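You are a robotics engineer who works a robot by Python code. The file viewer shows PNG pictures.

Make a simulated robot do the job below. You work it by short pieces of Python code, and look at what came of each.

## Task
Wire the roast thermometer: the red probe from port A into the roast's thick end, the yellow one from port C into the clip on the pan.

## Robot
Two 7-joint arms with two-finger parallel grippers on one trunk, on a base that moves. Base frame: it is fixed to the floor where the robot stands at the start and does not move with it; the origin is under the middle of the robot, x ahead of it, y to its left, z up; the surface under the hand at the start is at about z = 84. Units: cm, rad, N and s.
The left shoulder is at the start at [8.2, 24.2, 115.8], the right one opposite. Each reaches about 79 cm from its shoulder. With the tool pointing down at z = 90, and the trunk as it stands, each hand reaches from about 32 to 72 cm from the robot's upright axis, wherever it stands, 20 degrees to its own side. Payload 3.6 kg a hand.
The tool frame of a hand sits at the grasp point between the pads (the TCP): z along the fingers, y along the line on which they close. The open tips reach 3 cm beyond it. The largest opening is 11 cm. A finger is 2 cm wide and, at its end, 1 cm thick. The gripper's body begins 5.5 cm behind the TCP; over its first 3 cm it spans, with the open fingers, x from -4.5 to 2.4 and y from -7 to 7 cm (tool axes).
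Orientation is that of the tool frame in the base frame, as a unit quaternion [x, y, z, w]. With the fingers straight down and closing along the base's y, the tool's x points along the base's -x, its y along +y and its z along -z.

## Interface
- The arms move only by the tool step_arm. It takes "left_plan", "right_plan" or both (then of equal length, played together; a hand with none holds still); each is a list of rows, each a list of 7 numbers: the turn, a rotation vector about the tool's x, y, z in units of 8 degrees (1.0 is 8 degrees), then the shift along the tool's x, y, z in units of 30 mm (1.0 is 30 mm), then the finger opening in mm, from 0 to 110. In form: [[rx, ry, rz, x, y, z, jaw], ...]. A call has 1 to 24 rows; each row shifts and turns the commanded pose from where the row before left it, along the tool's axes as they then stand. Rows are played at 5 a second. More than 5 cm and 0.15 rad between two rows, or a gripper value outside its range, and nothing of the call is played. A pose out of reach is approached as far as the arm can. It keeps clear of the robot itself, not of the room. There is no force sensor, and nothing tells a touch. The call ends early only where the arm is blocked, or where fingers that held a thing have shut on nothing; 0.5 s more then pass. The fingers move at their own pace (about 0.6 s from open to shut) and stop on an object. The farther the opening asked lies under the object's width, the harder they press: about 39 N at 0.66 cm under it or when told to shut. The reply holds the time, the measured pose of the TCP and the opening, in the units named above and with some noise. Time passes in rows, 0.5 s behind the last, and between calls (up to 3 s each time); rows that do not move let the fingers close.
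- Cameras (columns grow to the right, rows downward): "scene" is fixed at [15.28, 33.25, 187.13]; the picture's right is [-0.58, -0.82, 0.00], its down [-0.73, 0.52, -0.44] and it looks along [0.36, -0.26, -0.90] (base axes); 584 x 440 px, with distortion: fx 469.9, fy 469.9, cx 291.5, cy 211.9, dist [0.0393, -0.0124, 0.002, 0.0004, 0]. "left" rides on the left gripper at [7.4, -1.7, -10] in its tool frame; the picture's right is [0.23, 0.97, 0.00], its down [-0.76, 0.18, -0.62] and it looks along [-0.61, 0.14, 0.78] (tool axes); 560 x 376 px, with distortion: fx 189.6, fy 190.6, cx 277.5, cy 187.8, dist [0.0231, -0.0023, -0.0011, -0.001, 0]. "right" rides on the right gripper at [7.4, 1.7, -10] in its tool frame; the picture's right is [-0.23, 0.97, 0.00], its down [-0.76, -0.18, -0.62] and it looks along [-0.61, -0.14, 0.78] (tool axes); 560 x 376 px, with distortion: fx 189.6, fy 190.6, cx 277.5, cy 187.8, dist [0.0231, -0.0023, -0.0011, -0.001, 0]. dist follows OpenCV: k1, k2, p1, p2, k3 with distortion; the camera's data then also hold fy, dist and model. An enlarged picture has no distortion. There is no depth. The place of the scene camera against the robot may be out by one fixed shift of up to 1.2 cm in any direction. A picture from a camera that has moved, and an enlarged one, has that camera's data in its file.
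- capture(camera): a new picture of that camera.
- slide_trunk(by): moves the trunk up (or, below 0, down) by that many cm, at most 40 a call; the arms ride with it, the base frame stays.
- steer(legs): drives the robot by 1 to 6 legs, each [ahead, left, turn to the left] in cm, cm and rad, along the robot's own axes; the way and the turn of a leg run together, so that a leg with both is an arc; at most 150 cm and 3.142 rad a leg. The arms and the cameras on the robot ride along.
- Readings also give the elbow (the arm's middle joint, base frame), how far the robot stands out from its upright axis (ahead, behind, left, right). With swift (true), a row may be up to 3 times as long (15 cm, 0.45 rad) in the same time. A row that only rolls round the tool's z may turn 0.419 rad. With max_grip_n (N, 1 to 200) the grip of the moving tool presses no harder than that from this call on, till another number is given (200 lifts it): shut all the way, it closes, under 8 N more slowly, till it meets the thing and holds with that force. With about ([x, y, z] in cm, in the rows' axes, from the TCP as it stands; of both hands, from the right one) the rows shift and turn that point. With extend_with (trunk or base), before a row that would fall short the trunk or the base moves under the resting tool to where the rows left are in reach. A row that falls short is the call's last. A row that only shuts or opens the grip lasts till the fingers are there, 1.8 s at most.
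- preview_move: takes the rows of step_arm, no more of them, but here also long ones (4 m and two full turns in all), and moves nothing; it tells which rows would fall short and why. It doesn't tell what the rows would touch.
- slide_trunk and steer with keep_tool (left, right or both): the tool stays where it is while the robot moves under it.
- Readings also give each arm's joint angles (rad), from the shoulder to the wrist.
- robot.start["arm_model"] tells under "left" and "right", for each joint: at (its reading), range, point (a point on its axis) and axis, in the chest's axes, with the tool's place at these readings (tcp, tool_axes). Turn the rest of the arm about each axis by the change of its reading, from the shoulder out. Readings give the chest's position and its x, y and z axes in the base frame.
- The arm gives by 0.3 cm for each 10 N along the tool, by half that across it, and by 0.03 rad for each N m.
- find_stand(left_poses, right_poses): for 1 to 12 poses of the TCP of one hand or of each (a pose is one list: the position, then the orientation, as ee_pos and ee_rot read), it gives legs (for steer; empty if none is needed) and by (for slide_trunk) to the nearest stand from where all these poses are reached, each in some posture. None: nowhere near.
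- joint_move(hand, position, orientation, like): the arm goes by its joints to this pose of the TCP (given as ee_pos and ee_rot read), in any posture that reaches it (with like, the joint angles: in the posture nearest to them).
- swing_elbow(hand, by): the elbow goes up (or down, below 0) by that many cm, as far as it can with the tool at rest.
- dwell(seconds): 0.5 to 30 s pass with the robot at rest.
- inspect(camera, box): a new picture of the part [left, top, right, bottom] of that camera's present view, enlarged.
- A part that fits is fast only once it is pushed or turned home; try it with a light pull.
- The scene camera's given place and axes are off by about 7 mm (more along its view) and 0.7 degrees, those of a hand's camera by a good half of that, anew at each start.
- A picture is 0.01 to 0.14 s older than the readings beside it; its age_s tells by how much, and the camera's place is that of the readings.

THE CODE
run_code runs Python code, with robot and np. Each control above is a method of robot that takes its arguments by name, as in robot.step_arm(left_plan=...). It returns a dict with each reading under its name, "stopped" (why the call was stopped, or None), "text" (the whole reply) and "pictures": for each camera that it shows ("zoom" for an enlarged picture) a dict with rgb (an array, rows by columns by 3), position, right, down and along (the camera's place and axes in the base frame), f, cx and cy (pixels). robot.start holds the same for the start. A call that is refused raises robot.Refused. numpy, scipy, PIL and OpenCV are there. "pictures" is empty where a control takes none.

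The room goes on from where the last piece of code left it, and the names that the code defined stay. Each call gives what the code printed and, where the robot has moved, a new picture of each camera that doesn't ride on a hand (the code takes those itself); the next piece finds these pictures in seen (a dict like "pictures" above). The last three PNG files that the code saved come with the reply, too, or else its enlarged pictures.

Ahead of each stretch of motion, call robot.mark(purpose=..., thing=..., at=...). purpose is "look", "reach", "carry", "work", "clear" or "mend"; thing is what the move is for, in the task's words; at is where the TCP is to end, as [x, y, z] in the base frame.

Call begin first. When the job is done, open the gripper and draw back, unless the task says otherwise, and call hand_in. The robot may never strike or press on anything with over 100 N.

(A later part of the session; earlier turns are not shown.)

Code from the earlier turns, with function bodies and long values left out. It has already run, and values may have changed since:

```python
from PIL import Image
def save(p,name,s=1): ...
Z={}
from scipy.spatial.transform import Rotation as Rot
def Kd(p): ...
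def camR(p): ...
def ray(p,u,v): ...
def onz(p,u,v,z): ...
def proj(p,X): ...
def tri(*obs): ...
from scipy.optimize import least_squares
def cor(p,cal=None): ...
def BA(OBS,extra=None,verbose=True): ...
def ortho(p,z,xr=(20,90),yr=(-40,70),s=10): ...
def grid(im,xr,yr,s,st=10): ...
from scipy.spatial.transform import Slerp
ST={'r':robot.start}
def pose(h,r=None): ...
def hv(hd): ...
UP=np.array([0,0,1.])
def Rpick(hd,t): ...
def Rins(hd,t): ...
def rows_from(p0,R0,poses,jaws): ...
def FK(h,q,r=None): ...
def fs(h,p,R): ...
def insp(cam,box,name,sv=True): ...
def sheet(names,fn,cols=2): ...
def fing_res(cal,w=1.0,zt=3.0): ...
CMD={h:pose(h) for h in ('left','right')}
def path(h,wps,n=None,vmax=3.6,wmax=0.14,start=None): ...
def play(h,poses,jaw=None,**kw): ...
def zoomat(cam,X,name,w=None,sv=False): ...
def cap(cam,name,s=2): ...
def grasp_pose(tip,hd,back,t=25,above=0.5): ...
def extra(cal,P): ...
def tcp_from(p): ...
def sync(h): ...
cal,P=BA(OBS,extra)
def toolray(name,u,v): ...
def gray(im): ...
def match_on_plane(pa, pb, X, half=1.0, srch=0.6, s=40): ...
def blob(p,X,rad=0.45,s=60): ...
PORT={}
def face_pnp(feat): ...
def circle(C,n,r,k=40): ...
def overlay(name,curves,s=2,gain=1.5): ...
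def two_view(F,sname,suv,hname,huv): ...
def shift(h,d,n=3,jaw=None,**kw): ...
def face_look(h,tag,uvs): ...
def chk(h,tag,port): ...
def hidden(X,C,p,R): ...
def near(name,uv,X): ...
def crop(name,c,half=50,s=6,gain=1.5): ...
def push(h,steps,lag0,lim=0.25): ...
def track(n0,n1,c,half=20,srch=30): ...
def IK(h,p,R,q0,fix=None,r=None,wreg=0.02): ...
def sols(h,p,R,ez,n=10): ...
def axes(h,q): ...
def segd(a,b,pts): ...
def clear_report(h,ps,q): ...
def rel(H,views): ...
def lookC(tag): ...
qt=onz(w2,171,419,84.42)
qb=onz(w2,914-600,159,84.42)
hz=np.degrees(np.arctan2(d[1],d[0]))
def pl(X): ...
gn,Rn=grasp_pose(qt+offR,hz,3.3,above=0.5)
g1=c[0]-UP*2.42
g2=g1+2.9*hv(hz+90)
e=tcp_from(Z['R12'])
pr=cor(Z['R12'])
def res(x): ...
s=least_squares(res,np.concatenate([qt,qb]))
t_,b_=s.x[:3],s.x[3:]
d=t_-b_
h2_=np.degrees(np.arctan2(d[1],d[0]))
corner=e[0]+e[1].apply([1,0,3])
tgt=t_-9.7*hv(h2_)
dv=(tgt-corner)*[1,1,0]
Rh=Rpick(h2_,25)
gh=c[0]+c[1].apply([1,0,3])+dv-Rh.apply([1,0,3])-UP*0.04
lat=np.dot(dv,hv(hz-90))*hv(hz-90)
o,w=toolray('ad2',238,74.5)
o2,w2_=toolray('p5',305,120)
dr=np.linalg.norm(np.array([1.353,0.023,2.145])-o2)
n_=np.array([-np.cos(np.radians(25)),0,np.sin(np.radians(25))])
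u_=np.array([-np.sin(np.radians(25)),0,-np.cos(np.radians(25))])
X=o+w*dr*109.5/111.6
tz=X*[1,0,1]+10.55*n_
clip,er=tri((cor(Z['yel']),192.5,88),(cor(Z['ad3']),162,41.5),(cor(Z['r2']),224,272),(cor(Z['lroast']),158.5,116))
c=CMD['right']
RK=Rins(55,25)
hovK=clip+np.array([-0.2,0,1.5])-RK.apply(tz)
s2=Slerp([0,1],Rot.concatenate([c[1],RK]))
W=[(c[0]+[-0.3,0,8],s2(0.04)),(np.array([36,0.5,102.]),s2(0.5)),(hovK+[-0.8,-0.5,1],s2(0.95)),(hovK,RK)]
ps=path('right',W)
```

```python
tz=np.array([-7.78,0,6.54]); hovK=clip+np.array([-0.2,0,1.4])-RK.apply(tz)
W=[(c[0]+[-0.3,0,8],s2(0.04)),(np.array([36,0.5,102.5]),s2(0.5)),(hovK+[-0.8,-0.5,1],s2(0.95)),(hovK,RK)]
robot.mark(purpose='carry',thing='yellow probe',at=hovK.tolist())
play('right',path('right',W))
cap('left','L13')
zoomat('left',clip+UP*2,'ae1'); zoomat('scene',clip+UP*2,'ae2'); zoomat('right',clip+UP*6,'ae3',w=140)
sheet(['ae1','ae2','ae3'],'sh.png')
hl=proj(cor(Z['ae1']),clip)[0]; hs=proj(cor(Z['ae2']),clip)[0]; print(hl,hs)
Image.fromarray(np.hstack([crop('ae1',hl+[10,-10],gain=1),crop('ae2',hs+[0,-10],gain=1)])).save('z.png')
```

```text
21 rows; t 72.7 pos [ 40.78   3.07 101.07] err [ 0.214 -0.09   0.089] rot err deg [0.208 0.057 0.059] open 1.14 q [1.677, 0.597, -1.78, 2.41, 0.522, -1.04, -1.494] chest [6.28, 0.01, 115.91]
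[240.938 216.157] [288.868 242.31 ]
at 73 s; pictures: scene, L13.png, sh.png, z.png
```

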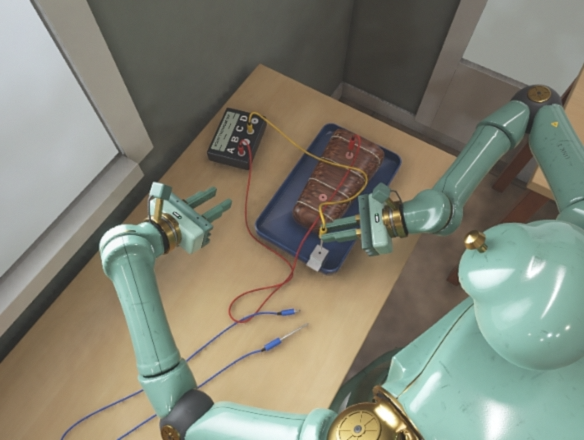

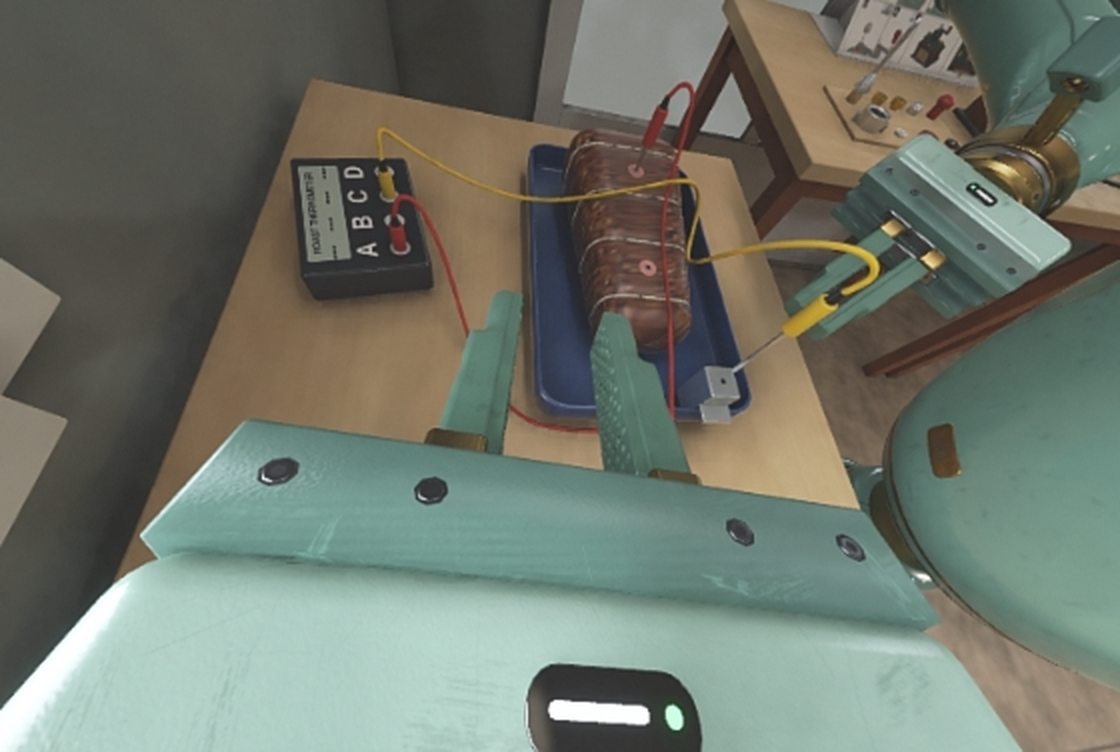

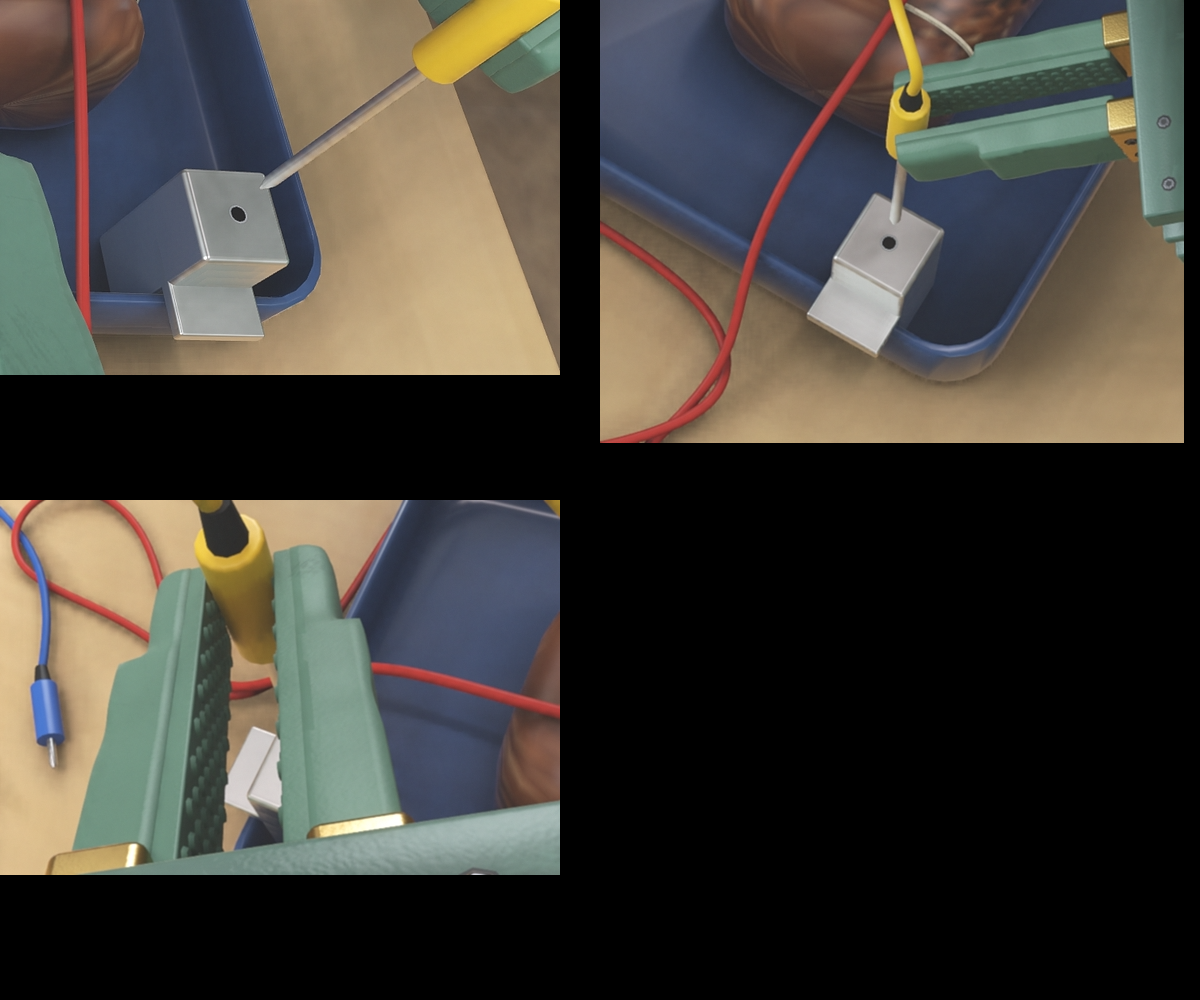

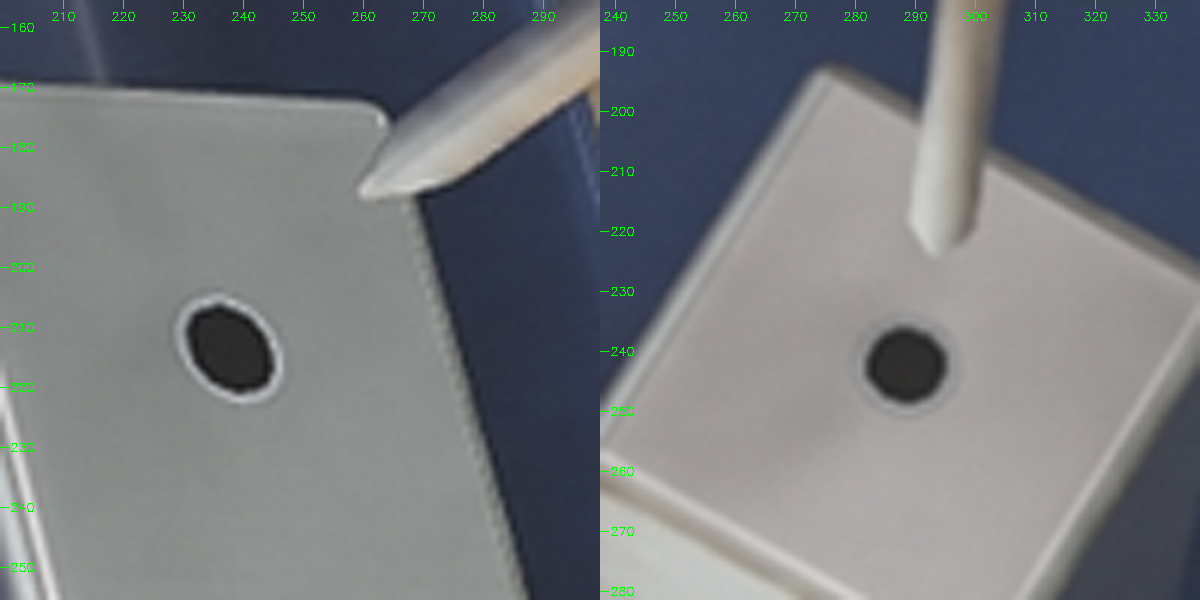

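```python
d,_=rel(clip,[('ae1',(237.7,213.6),(259.7,187.5)),('ae2',(288.5,242.3),(293.5,223))]); print(d,_)
d2,_=rel(clip,[('ae1',(237.7,213.6),(432,63)),('ae2',(288.5,242.3),(304,148))]); print('axis',(d-d2)/np.linalg.norm(d-d2),_)
robot.mark(purpose='work',thing='yellow probe into the clip',at=(CMD['right'][0]+d-UP*4).tolist())
shift('right',d+UP*0.25,3)
def lookK(tag):
    zoomat('left',clip+UP*2,tag+'1'); zoomat('scene',clip+UP*2,tag+'2')
    hl=proj(cor(Z[tag+'1']),clip)[0]; hs=proj(cor(Z[tag+'2']),clip)[0]
    Image.fromarray(np.hstack([crop(tag+'1',hl+[10,-10],gain=1),crop(tag+'2',hs+[0,-10],gain=1)])).save('z.png')
lookK('af')
```

```text
[-0.136  0.234 -1.269] [0.0, 0.0]
axis [0.001 0.01  1.   ] [0.05, 0.05]
3 rows; t 73.7 pos [ 40.53   3.48 100.06] err [0.1   0.086 0.097] rot err deg [ 0.158  0.209 -0.183] open 1.14 q [1.646, 0.583, -1.787, 2.4, 0.489, -1.051, -1.487] chest [6.28, -0.0, 115.91]
at 74 s; pictures: scene, z.png
```

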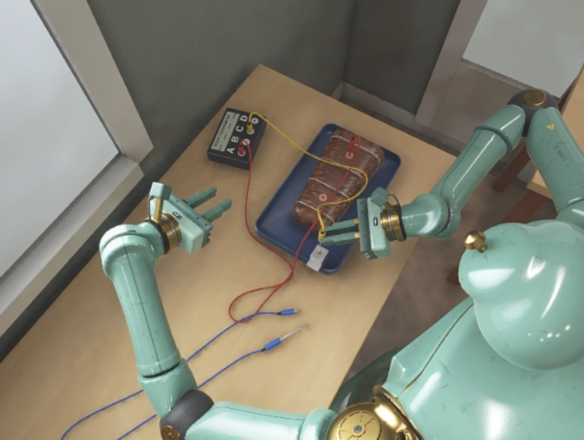

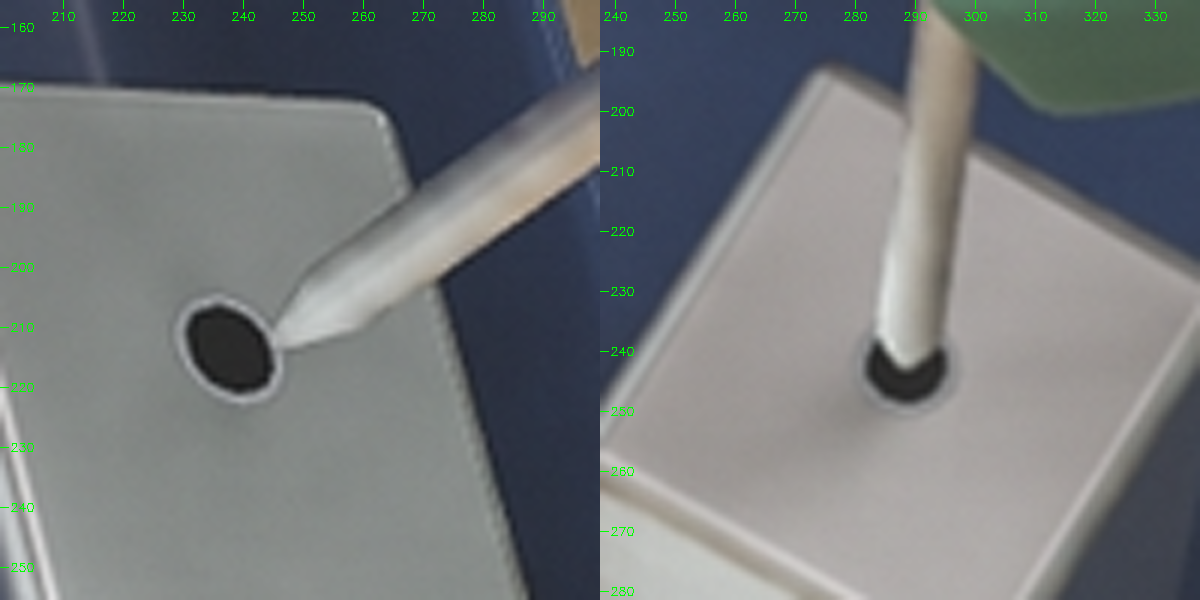

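```python
d,_=rel(clip,[('af1',(237.7,213.6),(245.5,212.5)),('af2',(288.5,242.3),(288.5,242))]); print(d,_)
c=CMD['right']; dx=d*[0.8,0.8,0]; zmouth=100.06+d[2]
play('right',[(c[0]+dx+UP*z,c[1]) for z in (-0.1,-0.55,d[2]-0.9)])
lookK('ag')
```

```text
[ 0.075 -0.079 -0.303] [0.0, 0.0]
3 rows; t 74.6 pos [40.63  3.23 98.81] err [ 0.14  -0.101  0.05 ] rot err deg [ 0.104  0.181 -0.097] open 1.14 q [1.613, 0.583, -1.801, 2.386, 0.445, -1.042, -1.491] chest [6.28, -0.01, 115.91]
at 75 s; pictures: scene, z.png
```

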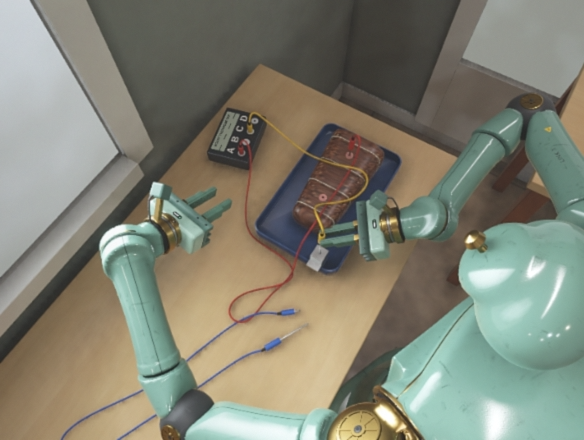

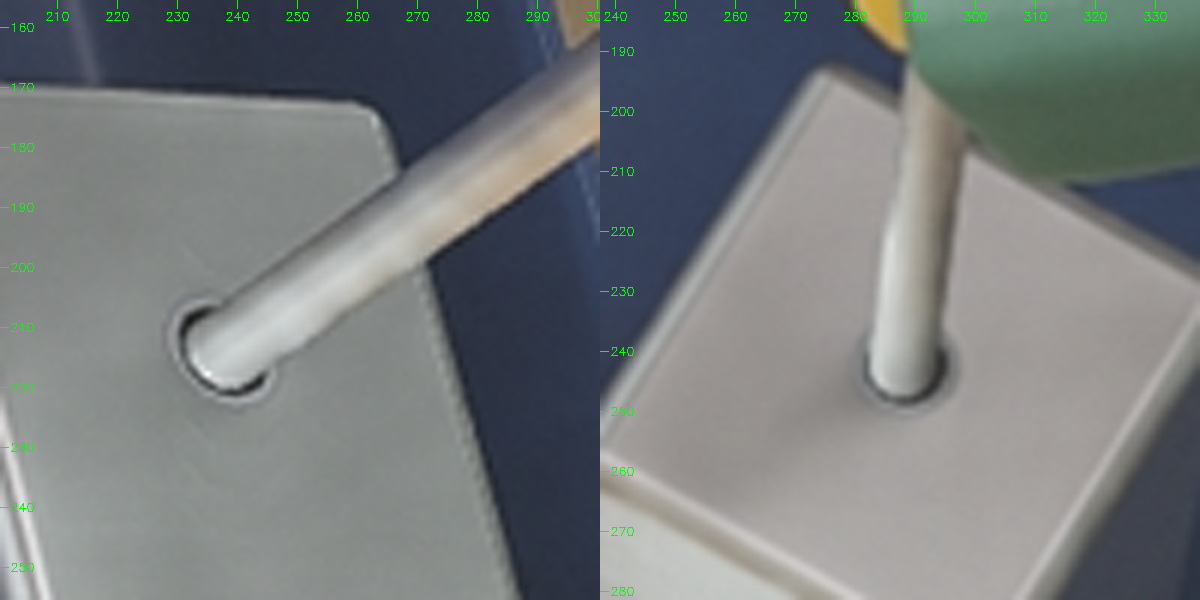

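```python
push('right',[1.7,0.75,0.75,0.75,0.6,0.6],0.08,lim=0.58)
print('depth',zmouth-pose('right')[0][2])
zoomat('left',clip+UP*2,'ah1'); zoomat('scene',clip+UP*2,'ah2'); sheet(['ah1','ah2'],'sh.png')
```

```text
3 rows; t 75.5 pos [40.68  3.35 97.37] err [0.19  0.019 0.31 ] rot err deg [ 0.362  0.028 -0.141] open 1.14 q [1.564, 0.586, -1.817, 2.367, 0.379, -1.023, -1.496] chest [6.24, -0.02, 115.92]
  lag 0.23
2 rows; t 76.2 pos [40.51  3.32 96.49] err [ 0.02  -0.011  0.18 ] rot err deg [ 0.421 -0.01   0.044] open 1.14 q [1.541, 0.588, -1.822, 2.356, 0.347, -1.016, -1.496] chest [6.23, -0.01, 115.91]
  lag 0.1
2 rows; t 77.0 pos [40.67  3.36 95.81] err [0.18  0.029 0.25 ] rot err deg [ 0.234  0.14  -0.071] open 1.14 q [1.522, 0.585, -1.831, 2.342, 0.323, -1.007, -1.499] chest [6.22, -0.03, 115.91]
  lag 0.17
2 rows; t 77.7 pos [40.58  3.39 95.61] err [0.09  0.059 0.8  ] rot err deg [ 0.667 -0.349 -0.037] open 1.15 q [1.501, 0.586, -1.831, 2.335, 0.29, -1.0, -1.497] chest [6.2, 0.0, 116.01]
  lag 0.72
depth 4.14697436047004
at 78 s; pictures: scene, sh.png
```

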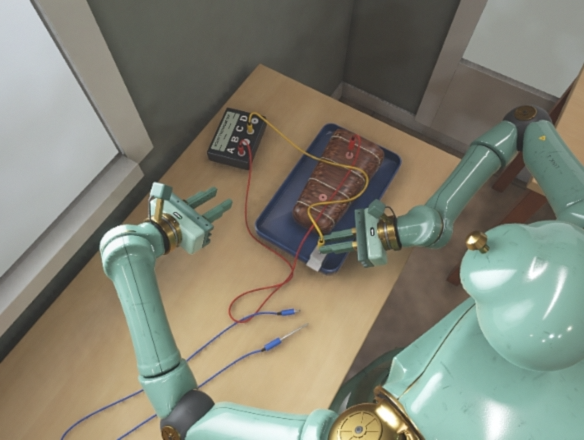

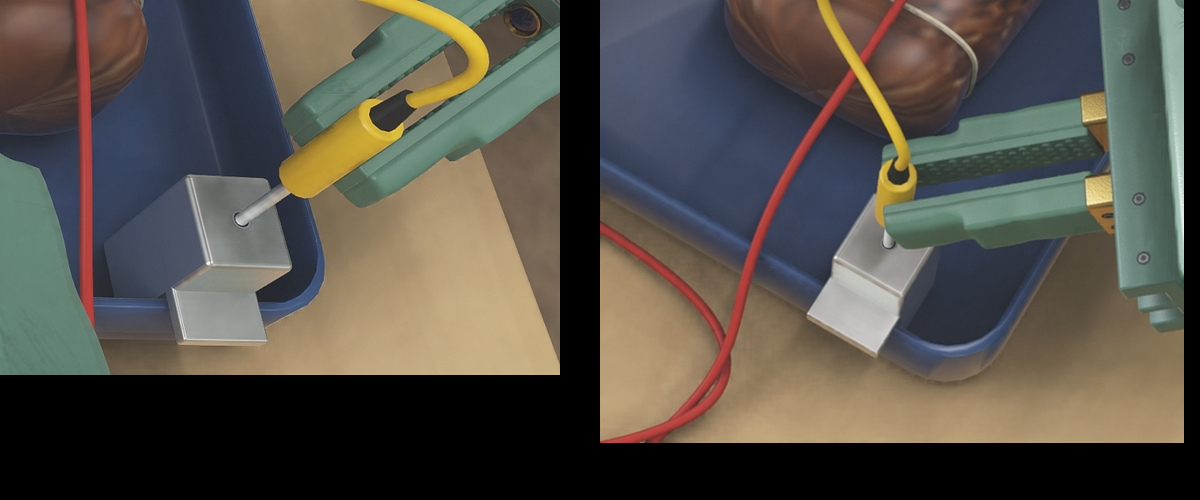

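```python
zoomat('left',P['h2']+UP*3.5,'ai1'); zoomat('scene',P['h2']+UP*3.5,'ai2')
a=proj(cor(Z['ai1']),P['h2']+UP*3.2)[0]; b=proj(cor(Z['ai2']),P['h2']+UP*3.2)[0]
Image.fromarray(np.vstack([np.hstack([crop('ai1',a,100,3),crop('ai2',b,75,4)]),np.hstack([crop('ah1',(315,165),100,3,1),crop('ah2',(292,205),75,4,1)])])).save('z.png')
print(a.astype(int),b.astype(int))
```

```text
[275 194] [291 225]
at 78 s; pictures: z.png
```

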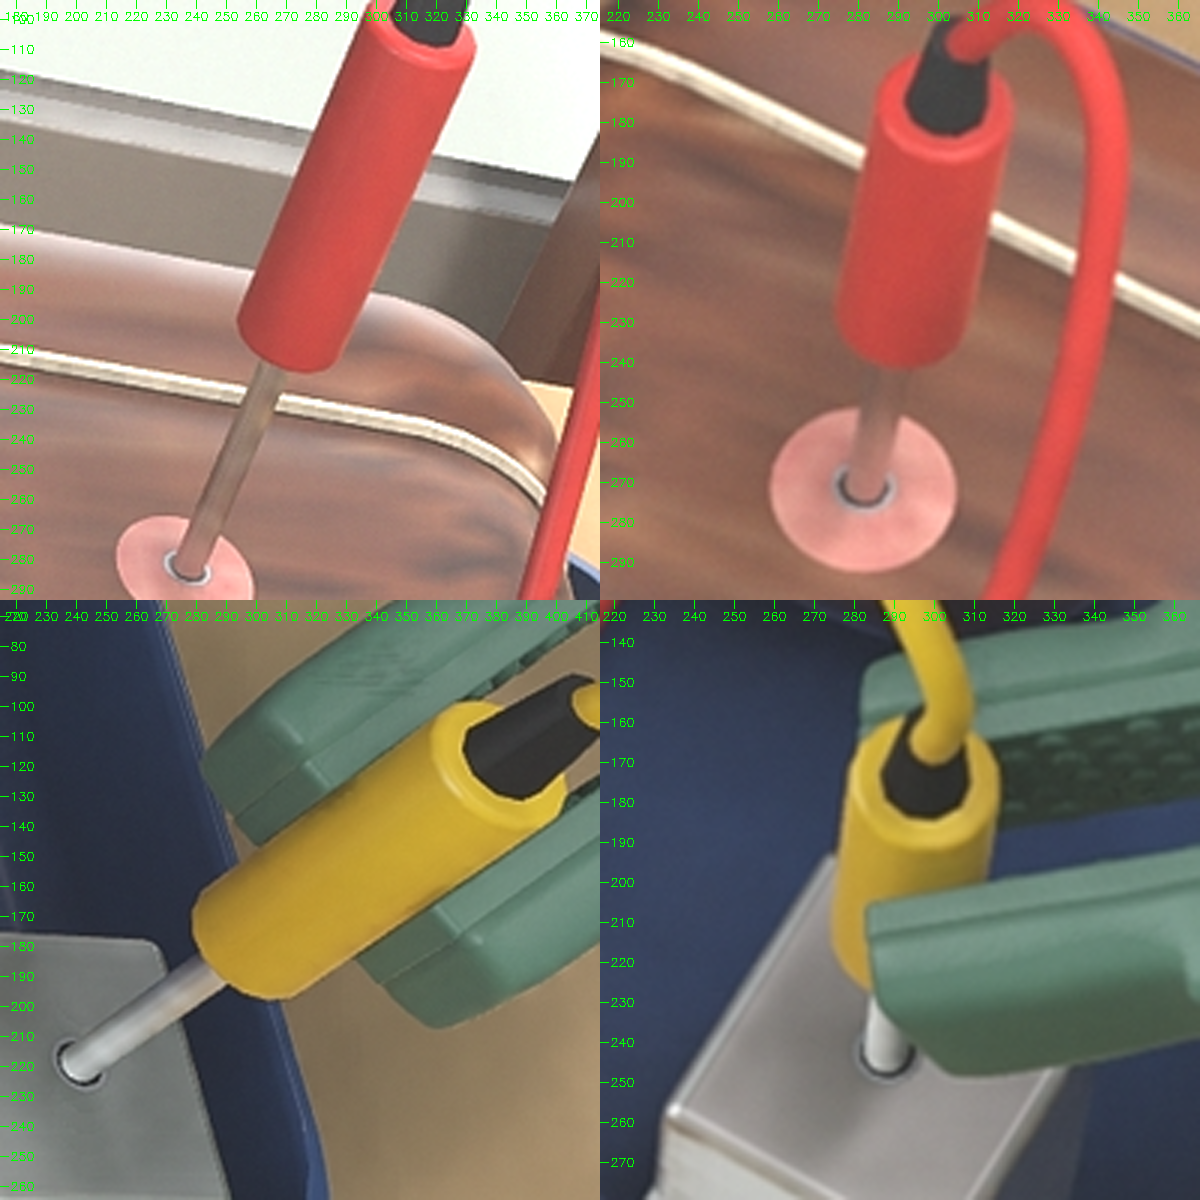

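```python
hr=rel(P['h2'],[('ai1',(237,282),(315,105)),('ai2',(281.3,271),(302,176))]); hy_=rel(clip,[('ah1',(241.5,219),(381,120)),('ah2',(288.3,242.3),(297.7,174.5))]); print(hr,hy_)
if -hy_[0][2] > -hr[0][2]+0.1:
    shift('right',[0,0,-0.2],2); up=1.1
    zoomat('left',clip+UP*2,'aj1'); print('extra press',track('ah1','aj1',(370,130),22),track('ah1','aj1',(215,270),25))
else: up=0.9
robot.mark(purpose='work',thing='yellow probe in the clip, light pull',at=(CMD['right'][0]+[0,0,up]).tolist())
shift('right',[0,0,up],3)
zoomat('left',clip+UP*2,'ak1'); zoomat('scene',clip+UP*2,'ak2'); sheet(['ak1','ak2'],'sh.png')
print('handle',track('ah1','ak1',(370,130),22),'clip',track('ah1','ak1',(215,270),25))
```

```text
(array([ 0.025,  0.046, -6.303]), [0.04, 0.04]) (array([-0.045, -0.032, -6.229]), [0.02, 0.02])
3 rows; t 78.5 pos [40.72  3.33 95.56] err [ 0.23  -0.001 -0.15 ] rot err deg [ 0.244  0.254 -0.128] open 1.14 q [1.515, 0.585, -1.831, 2.34, 0.314, -1.005, -1.499] chest [6.33, -0.05, 116.05]
handle (array([ 2.413, -0.602]), np.float32(0.99261284)) clip (array([ 4.197, -0.696]), np.float32(0.9861049))
at 79 s; pictures: scene, sh.png
```

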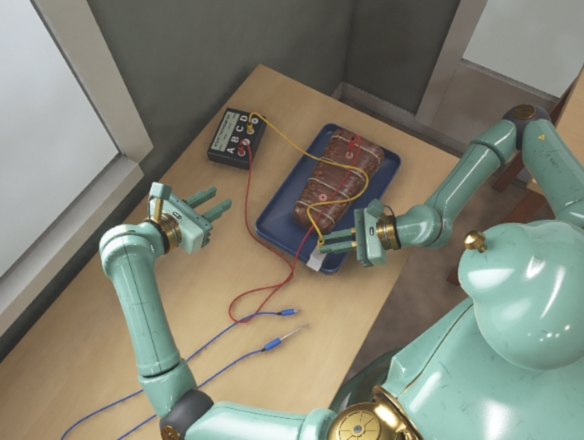

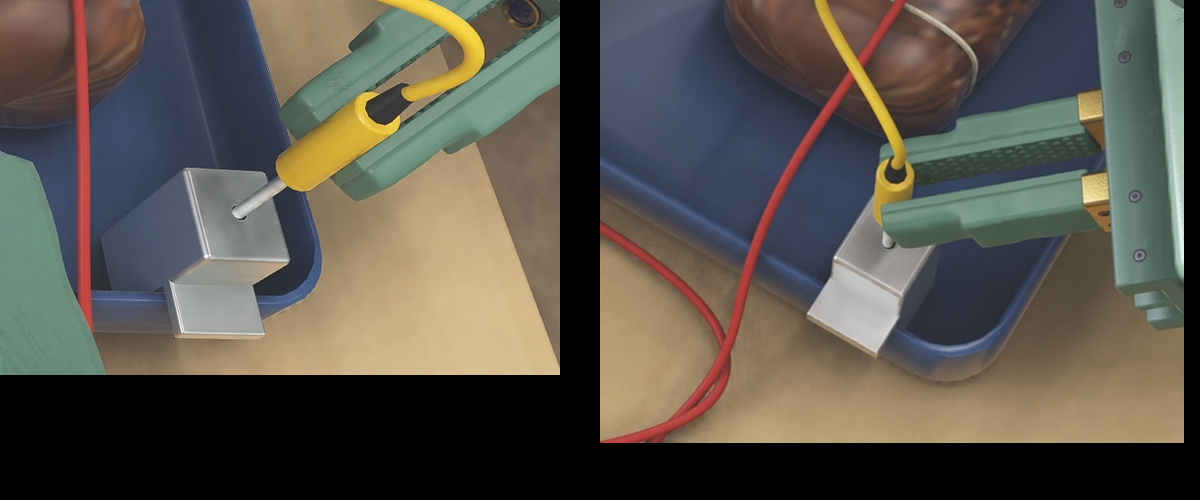

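```python
c=CMD['right']
W=[(c[0]-3.2*hv(55)+[0,0,1.2],c[1]),(np.array([38,-8,109.]),Rins(65,35))]
t=robot.preview_move(right_plan=rows_from(*c,W,[30,80]))['text']; print(t)
assert 'every row' in t
robot.mark(purpose='clear',thing='yellow probe',at=W[-1][0].tolist())
ps=[(c[0]-[0,0,0.22],c[1])]*2
ps+=path('right',W,start=ps[-1],vmax=3)
play('right',ps,jaw=[0,30,30,30]+list(np.linspace(35,80,len(ps)-4)))
cap('left','L14')
zoomat('left',PORT['B']+UP*1.5,'al1'); zoomat('scene',PORT['B']+UP*1.5,'al2')
zoomat('left',clip+UP*2,'al3'); zoomat('scene',P['h2']+UP*3.5,'al4'); zoomat('scene',[37,20,84.4],'al5'); zoomat('scene',clip+UP*2,'al6')
sheet(['al1','al2','al3','al4','al5','al6'],'sh.png')
print('yellow',track('ak1','al3',(295,172),20),track('ak1','al3',(212,264),25),'red',track('ai2','al4',(300,180),20))
```

```text
right hand would fall short: row 2 (row 2: joint 4 at its end (1 is at the shoulder); short by 11.3 cm and 0.175 rad; the last pose is in reach with the trunk moved by 5.0 cm; with extend_with the robot looks for a place from which the rows are in reach)
Traceback (most recent call last):
  File "code63", line 5, in <module>
    assert 'every row' in t
           ^^^^^^^^^^^^^^^^
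AssertionError
at 79 s; pictures: scene
```

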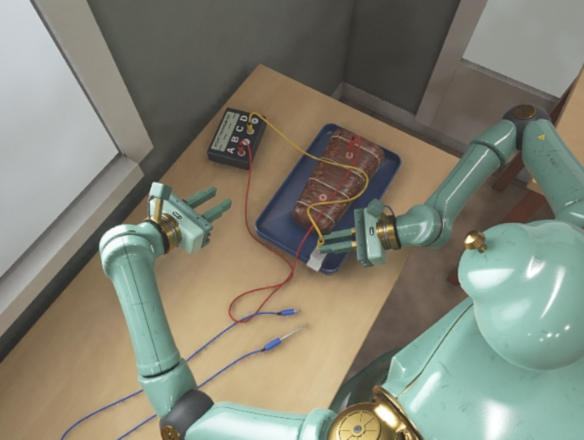

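```python
W=[(c[0]-3.0*hv(55)+[0,0,1.0],c[1]),(np.array([37.5,-2,103.]),Rins(65,35)),(np.array([38,-5,112.]),Rins(75,48))]
t=robot.preview_move(right_plan=rows_from(*c,W,[30,50,80]))['text']; print(t)
assert 'every row' in t
robot.mark(purpose='clear',thing='yellow probe',at=W[-1][0].tolist())
ps=[(c[0]-[0,0,0.22],c[1])]*2
ps+=path('right',W,start=ps[-1],vmax=3)
play('right',ps,jaw=[0,30,30,30,30]+list(np.linspace(35,80,len(ps)-5)))
cap('left','L14')
zoomat('left',PORT['B']+UP*1.5,'al1'); zoomat('scene',PORT['B']+UP*1.5,'al2')
zoomat('left',clip+UP*2,'al3'); zoomat('scene',P['h2']+UP*3.5,'al4'); zoomat('scene',[37,20,84.4],'al5'); zoomat('scene',clip+UP*2,'al6')
sheet(['al1','al2','al3','al4','al5','al6'],'sh.png')
print('yellow',track('ak1','al3',(295,172),20),track('ak1','al3',(212,264),25),'red',track('ai2','al4',(300,180),20))
```

```text
every row is in reach
10 rows; t 81.2 pos [ 38.29  -5.17 112.08] err [ 0.29 -0.17  0.08] rot err deg [0.163 0.133 0.083] open 7.95 q [2.52, 0.791, -2.011, 2.313, 2.211, -0.709, -2.904] chest [6.29, -0.07, 116.1]
yellow (array([ 1.415, -0.429]), np.float32(0.9838331)) (array([-0.286, -0.221]), np.float32(0.93820643)) red (array([ 0.   , -0.017]), np.float32(0.99504626))
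at 81 s; pictures: scene, L14.png, sh.png
```

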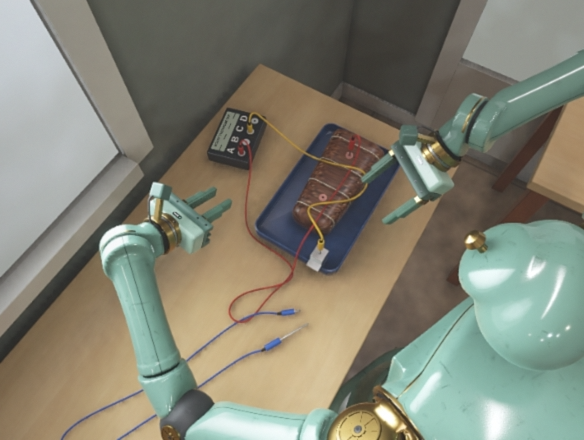

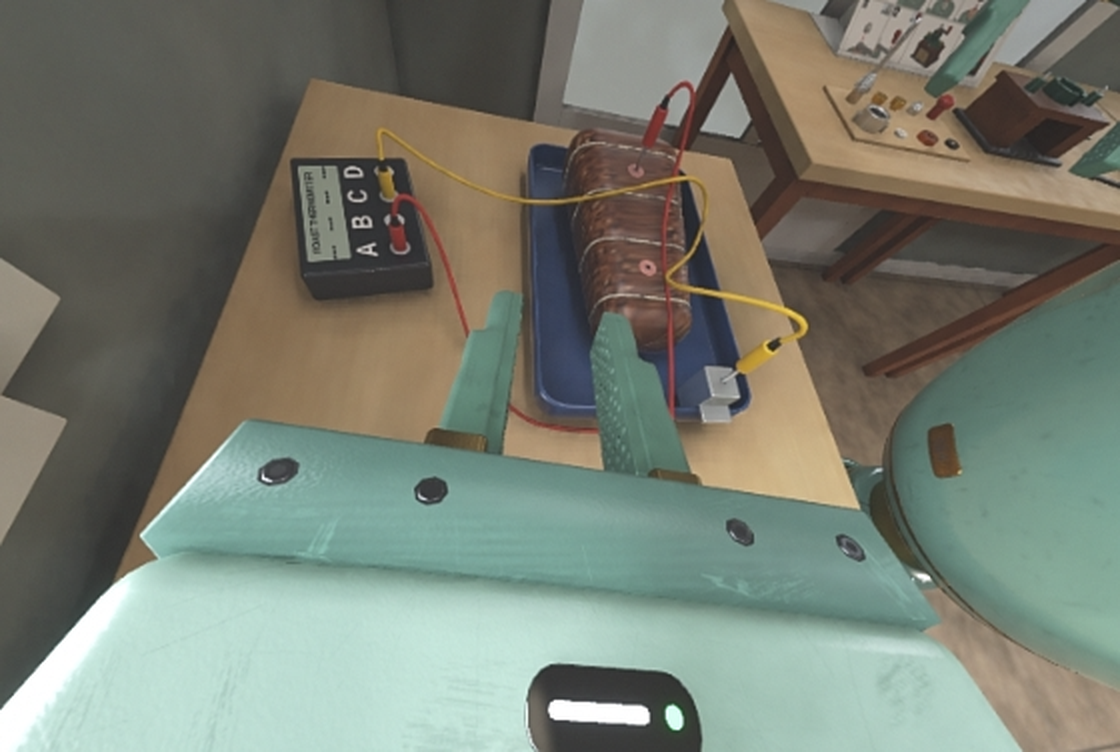

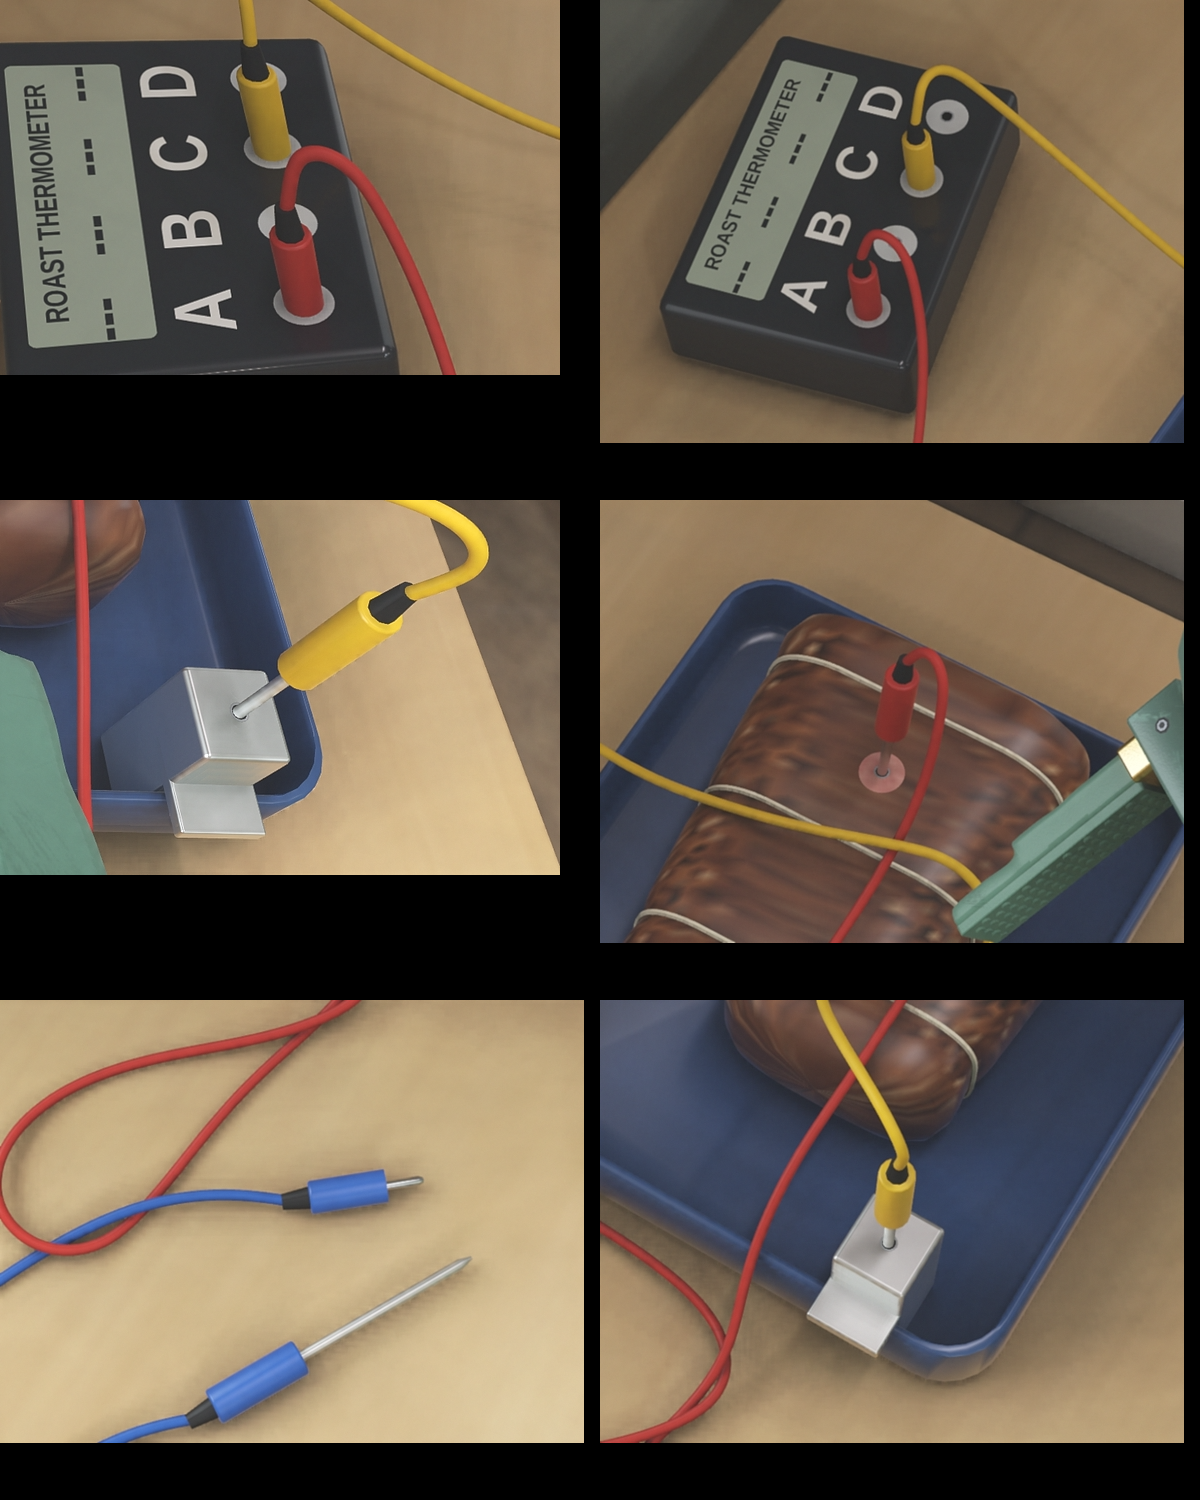

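Request:
hand_in()

```text
Handed in.
```

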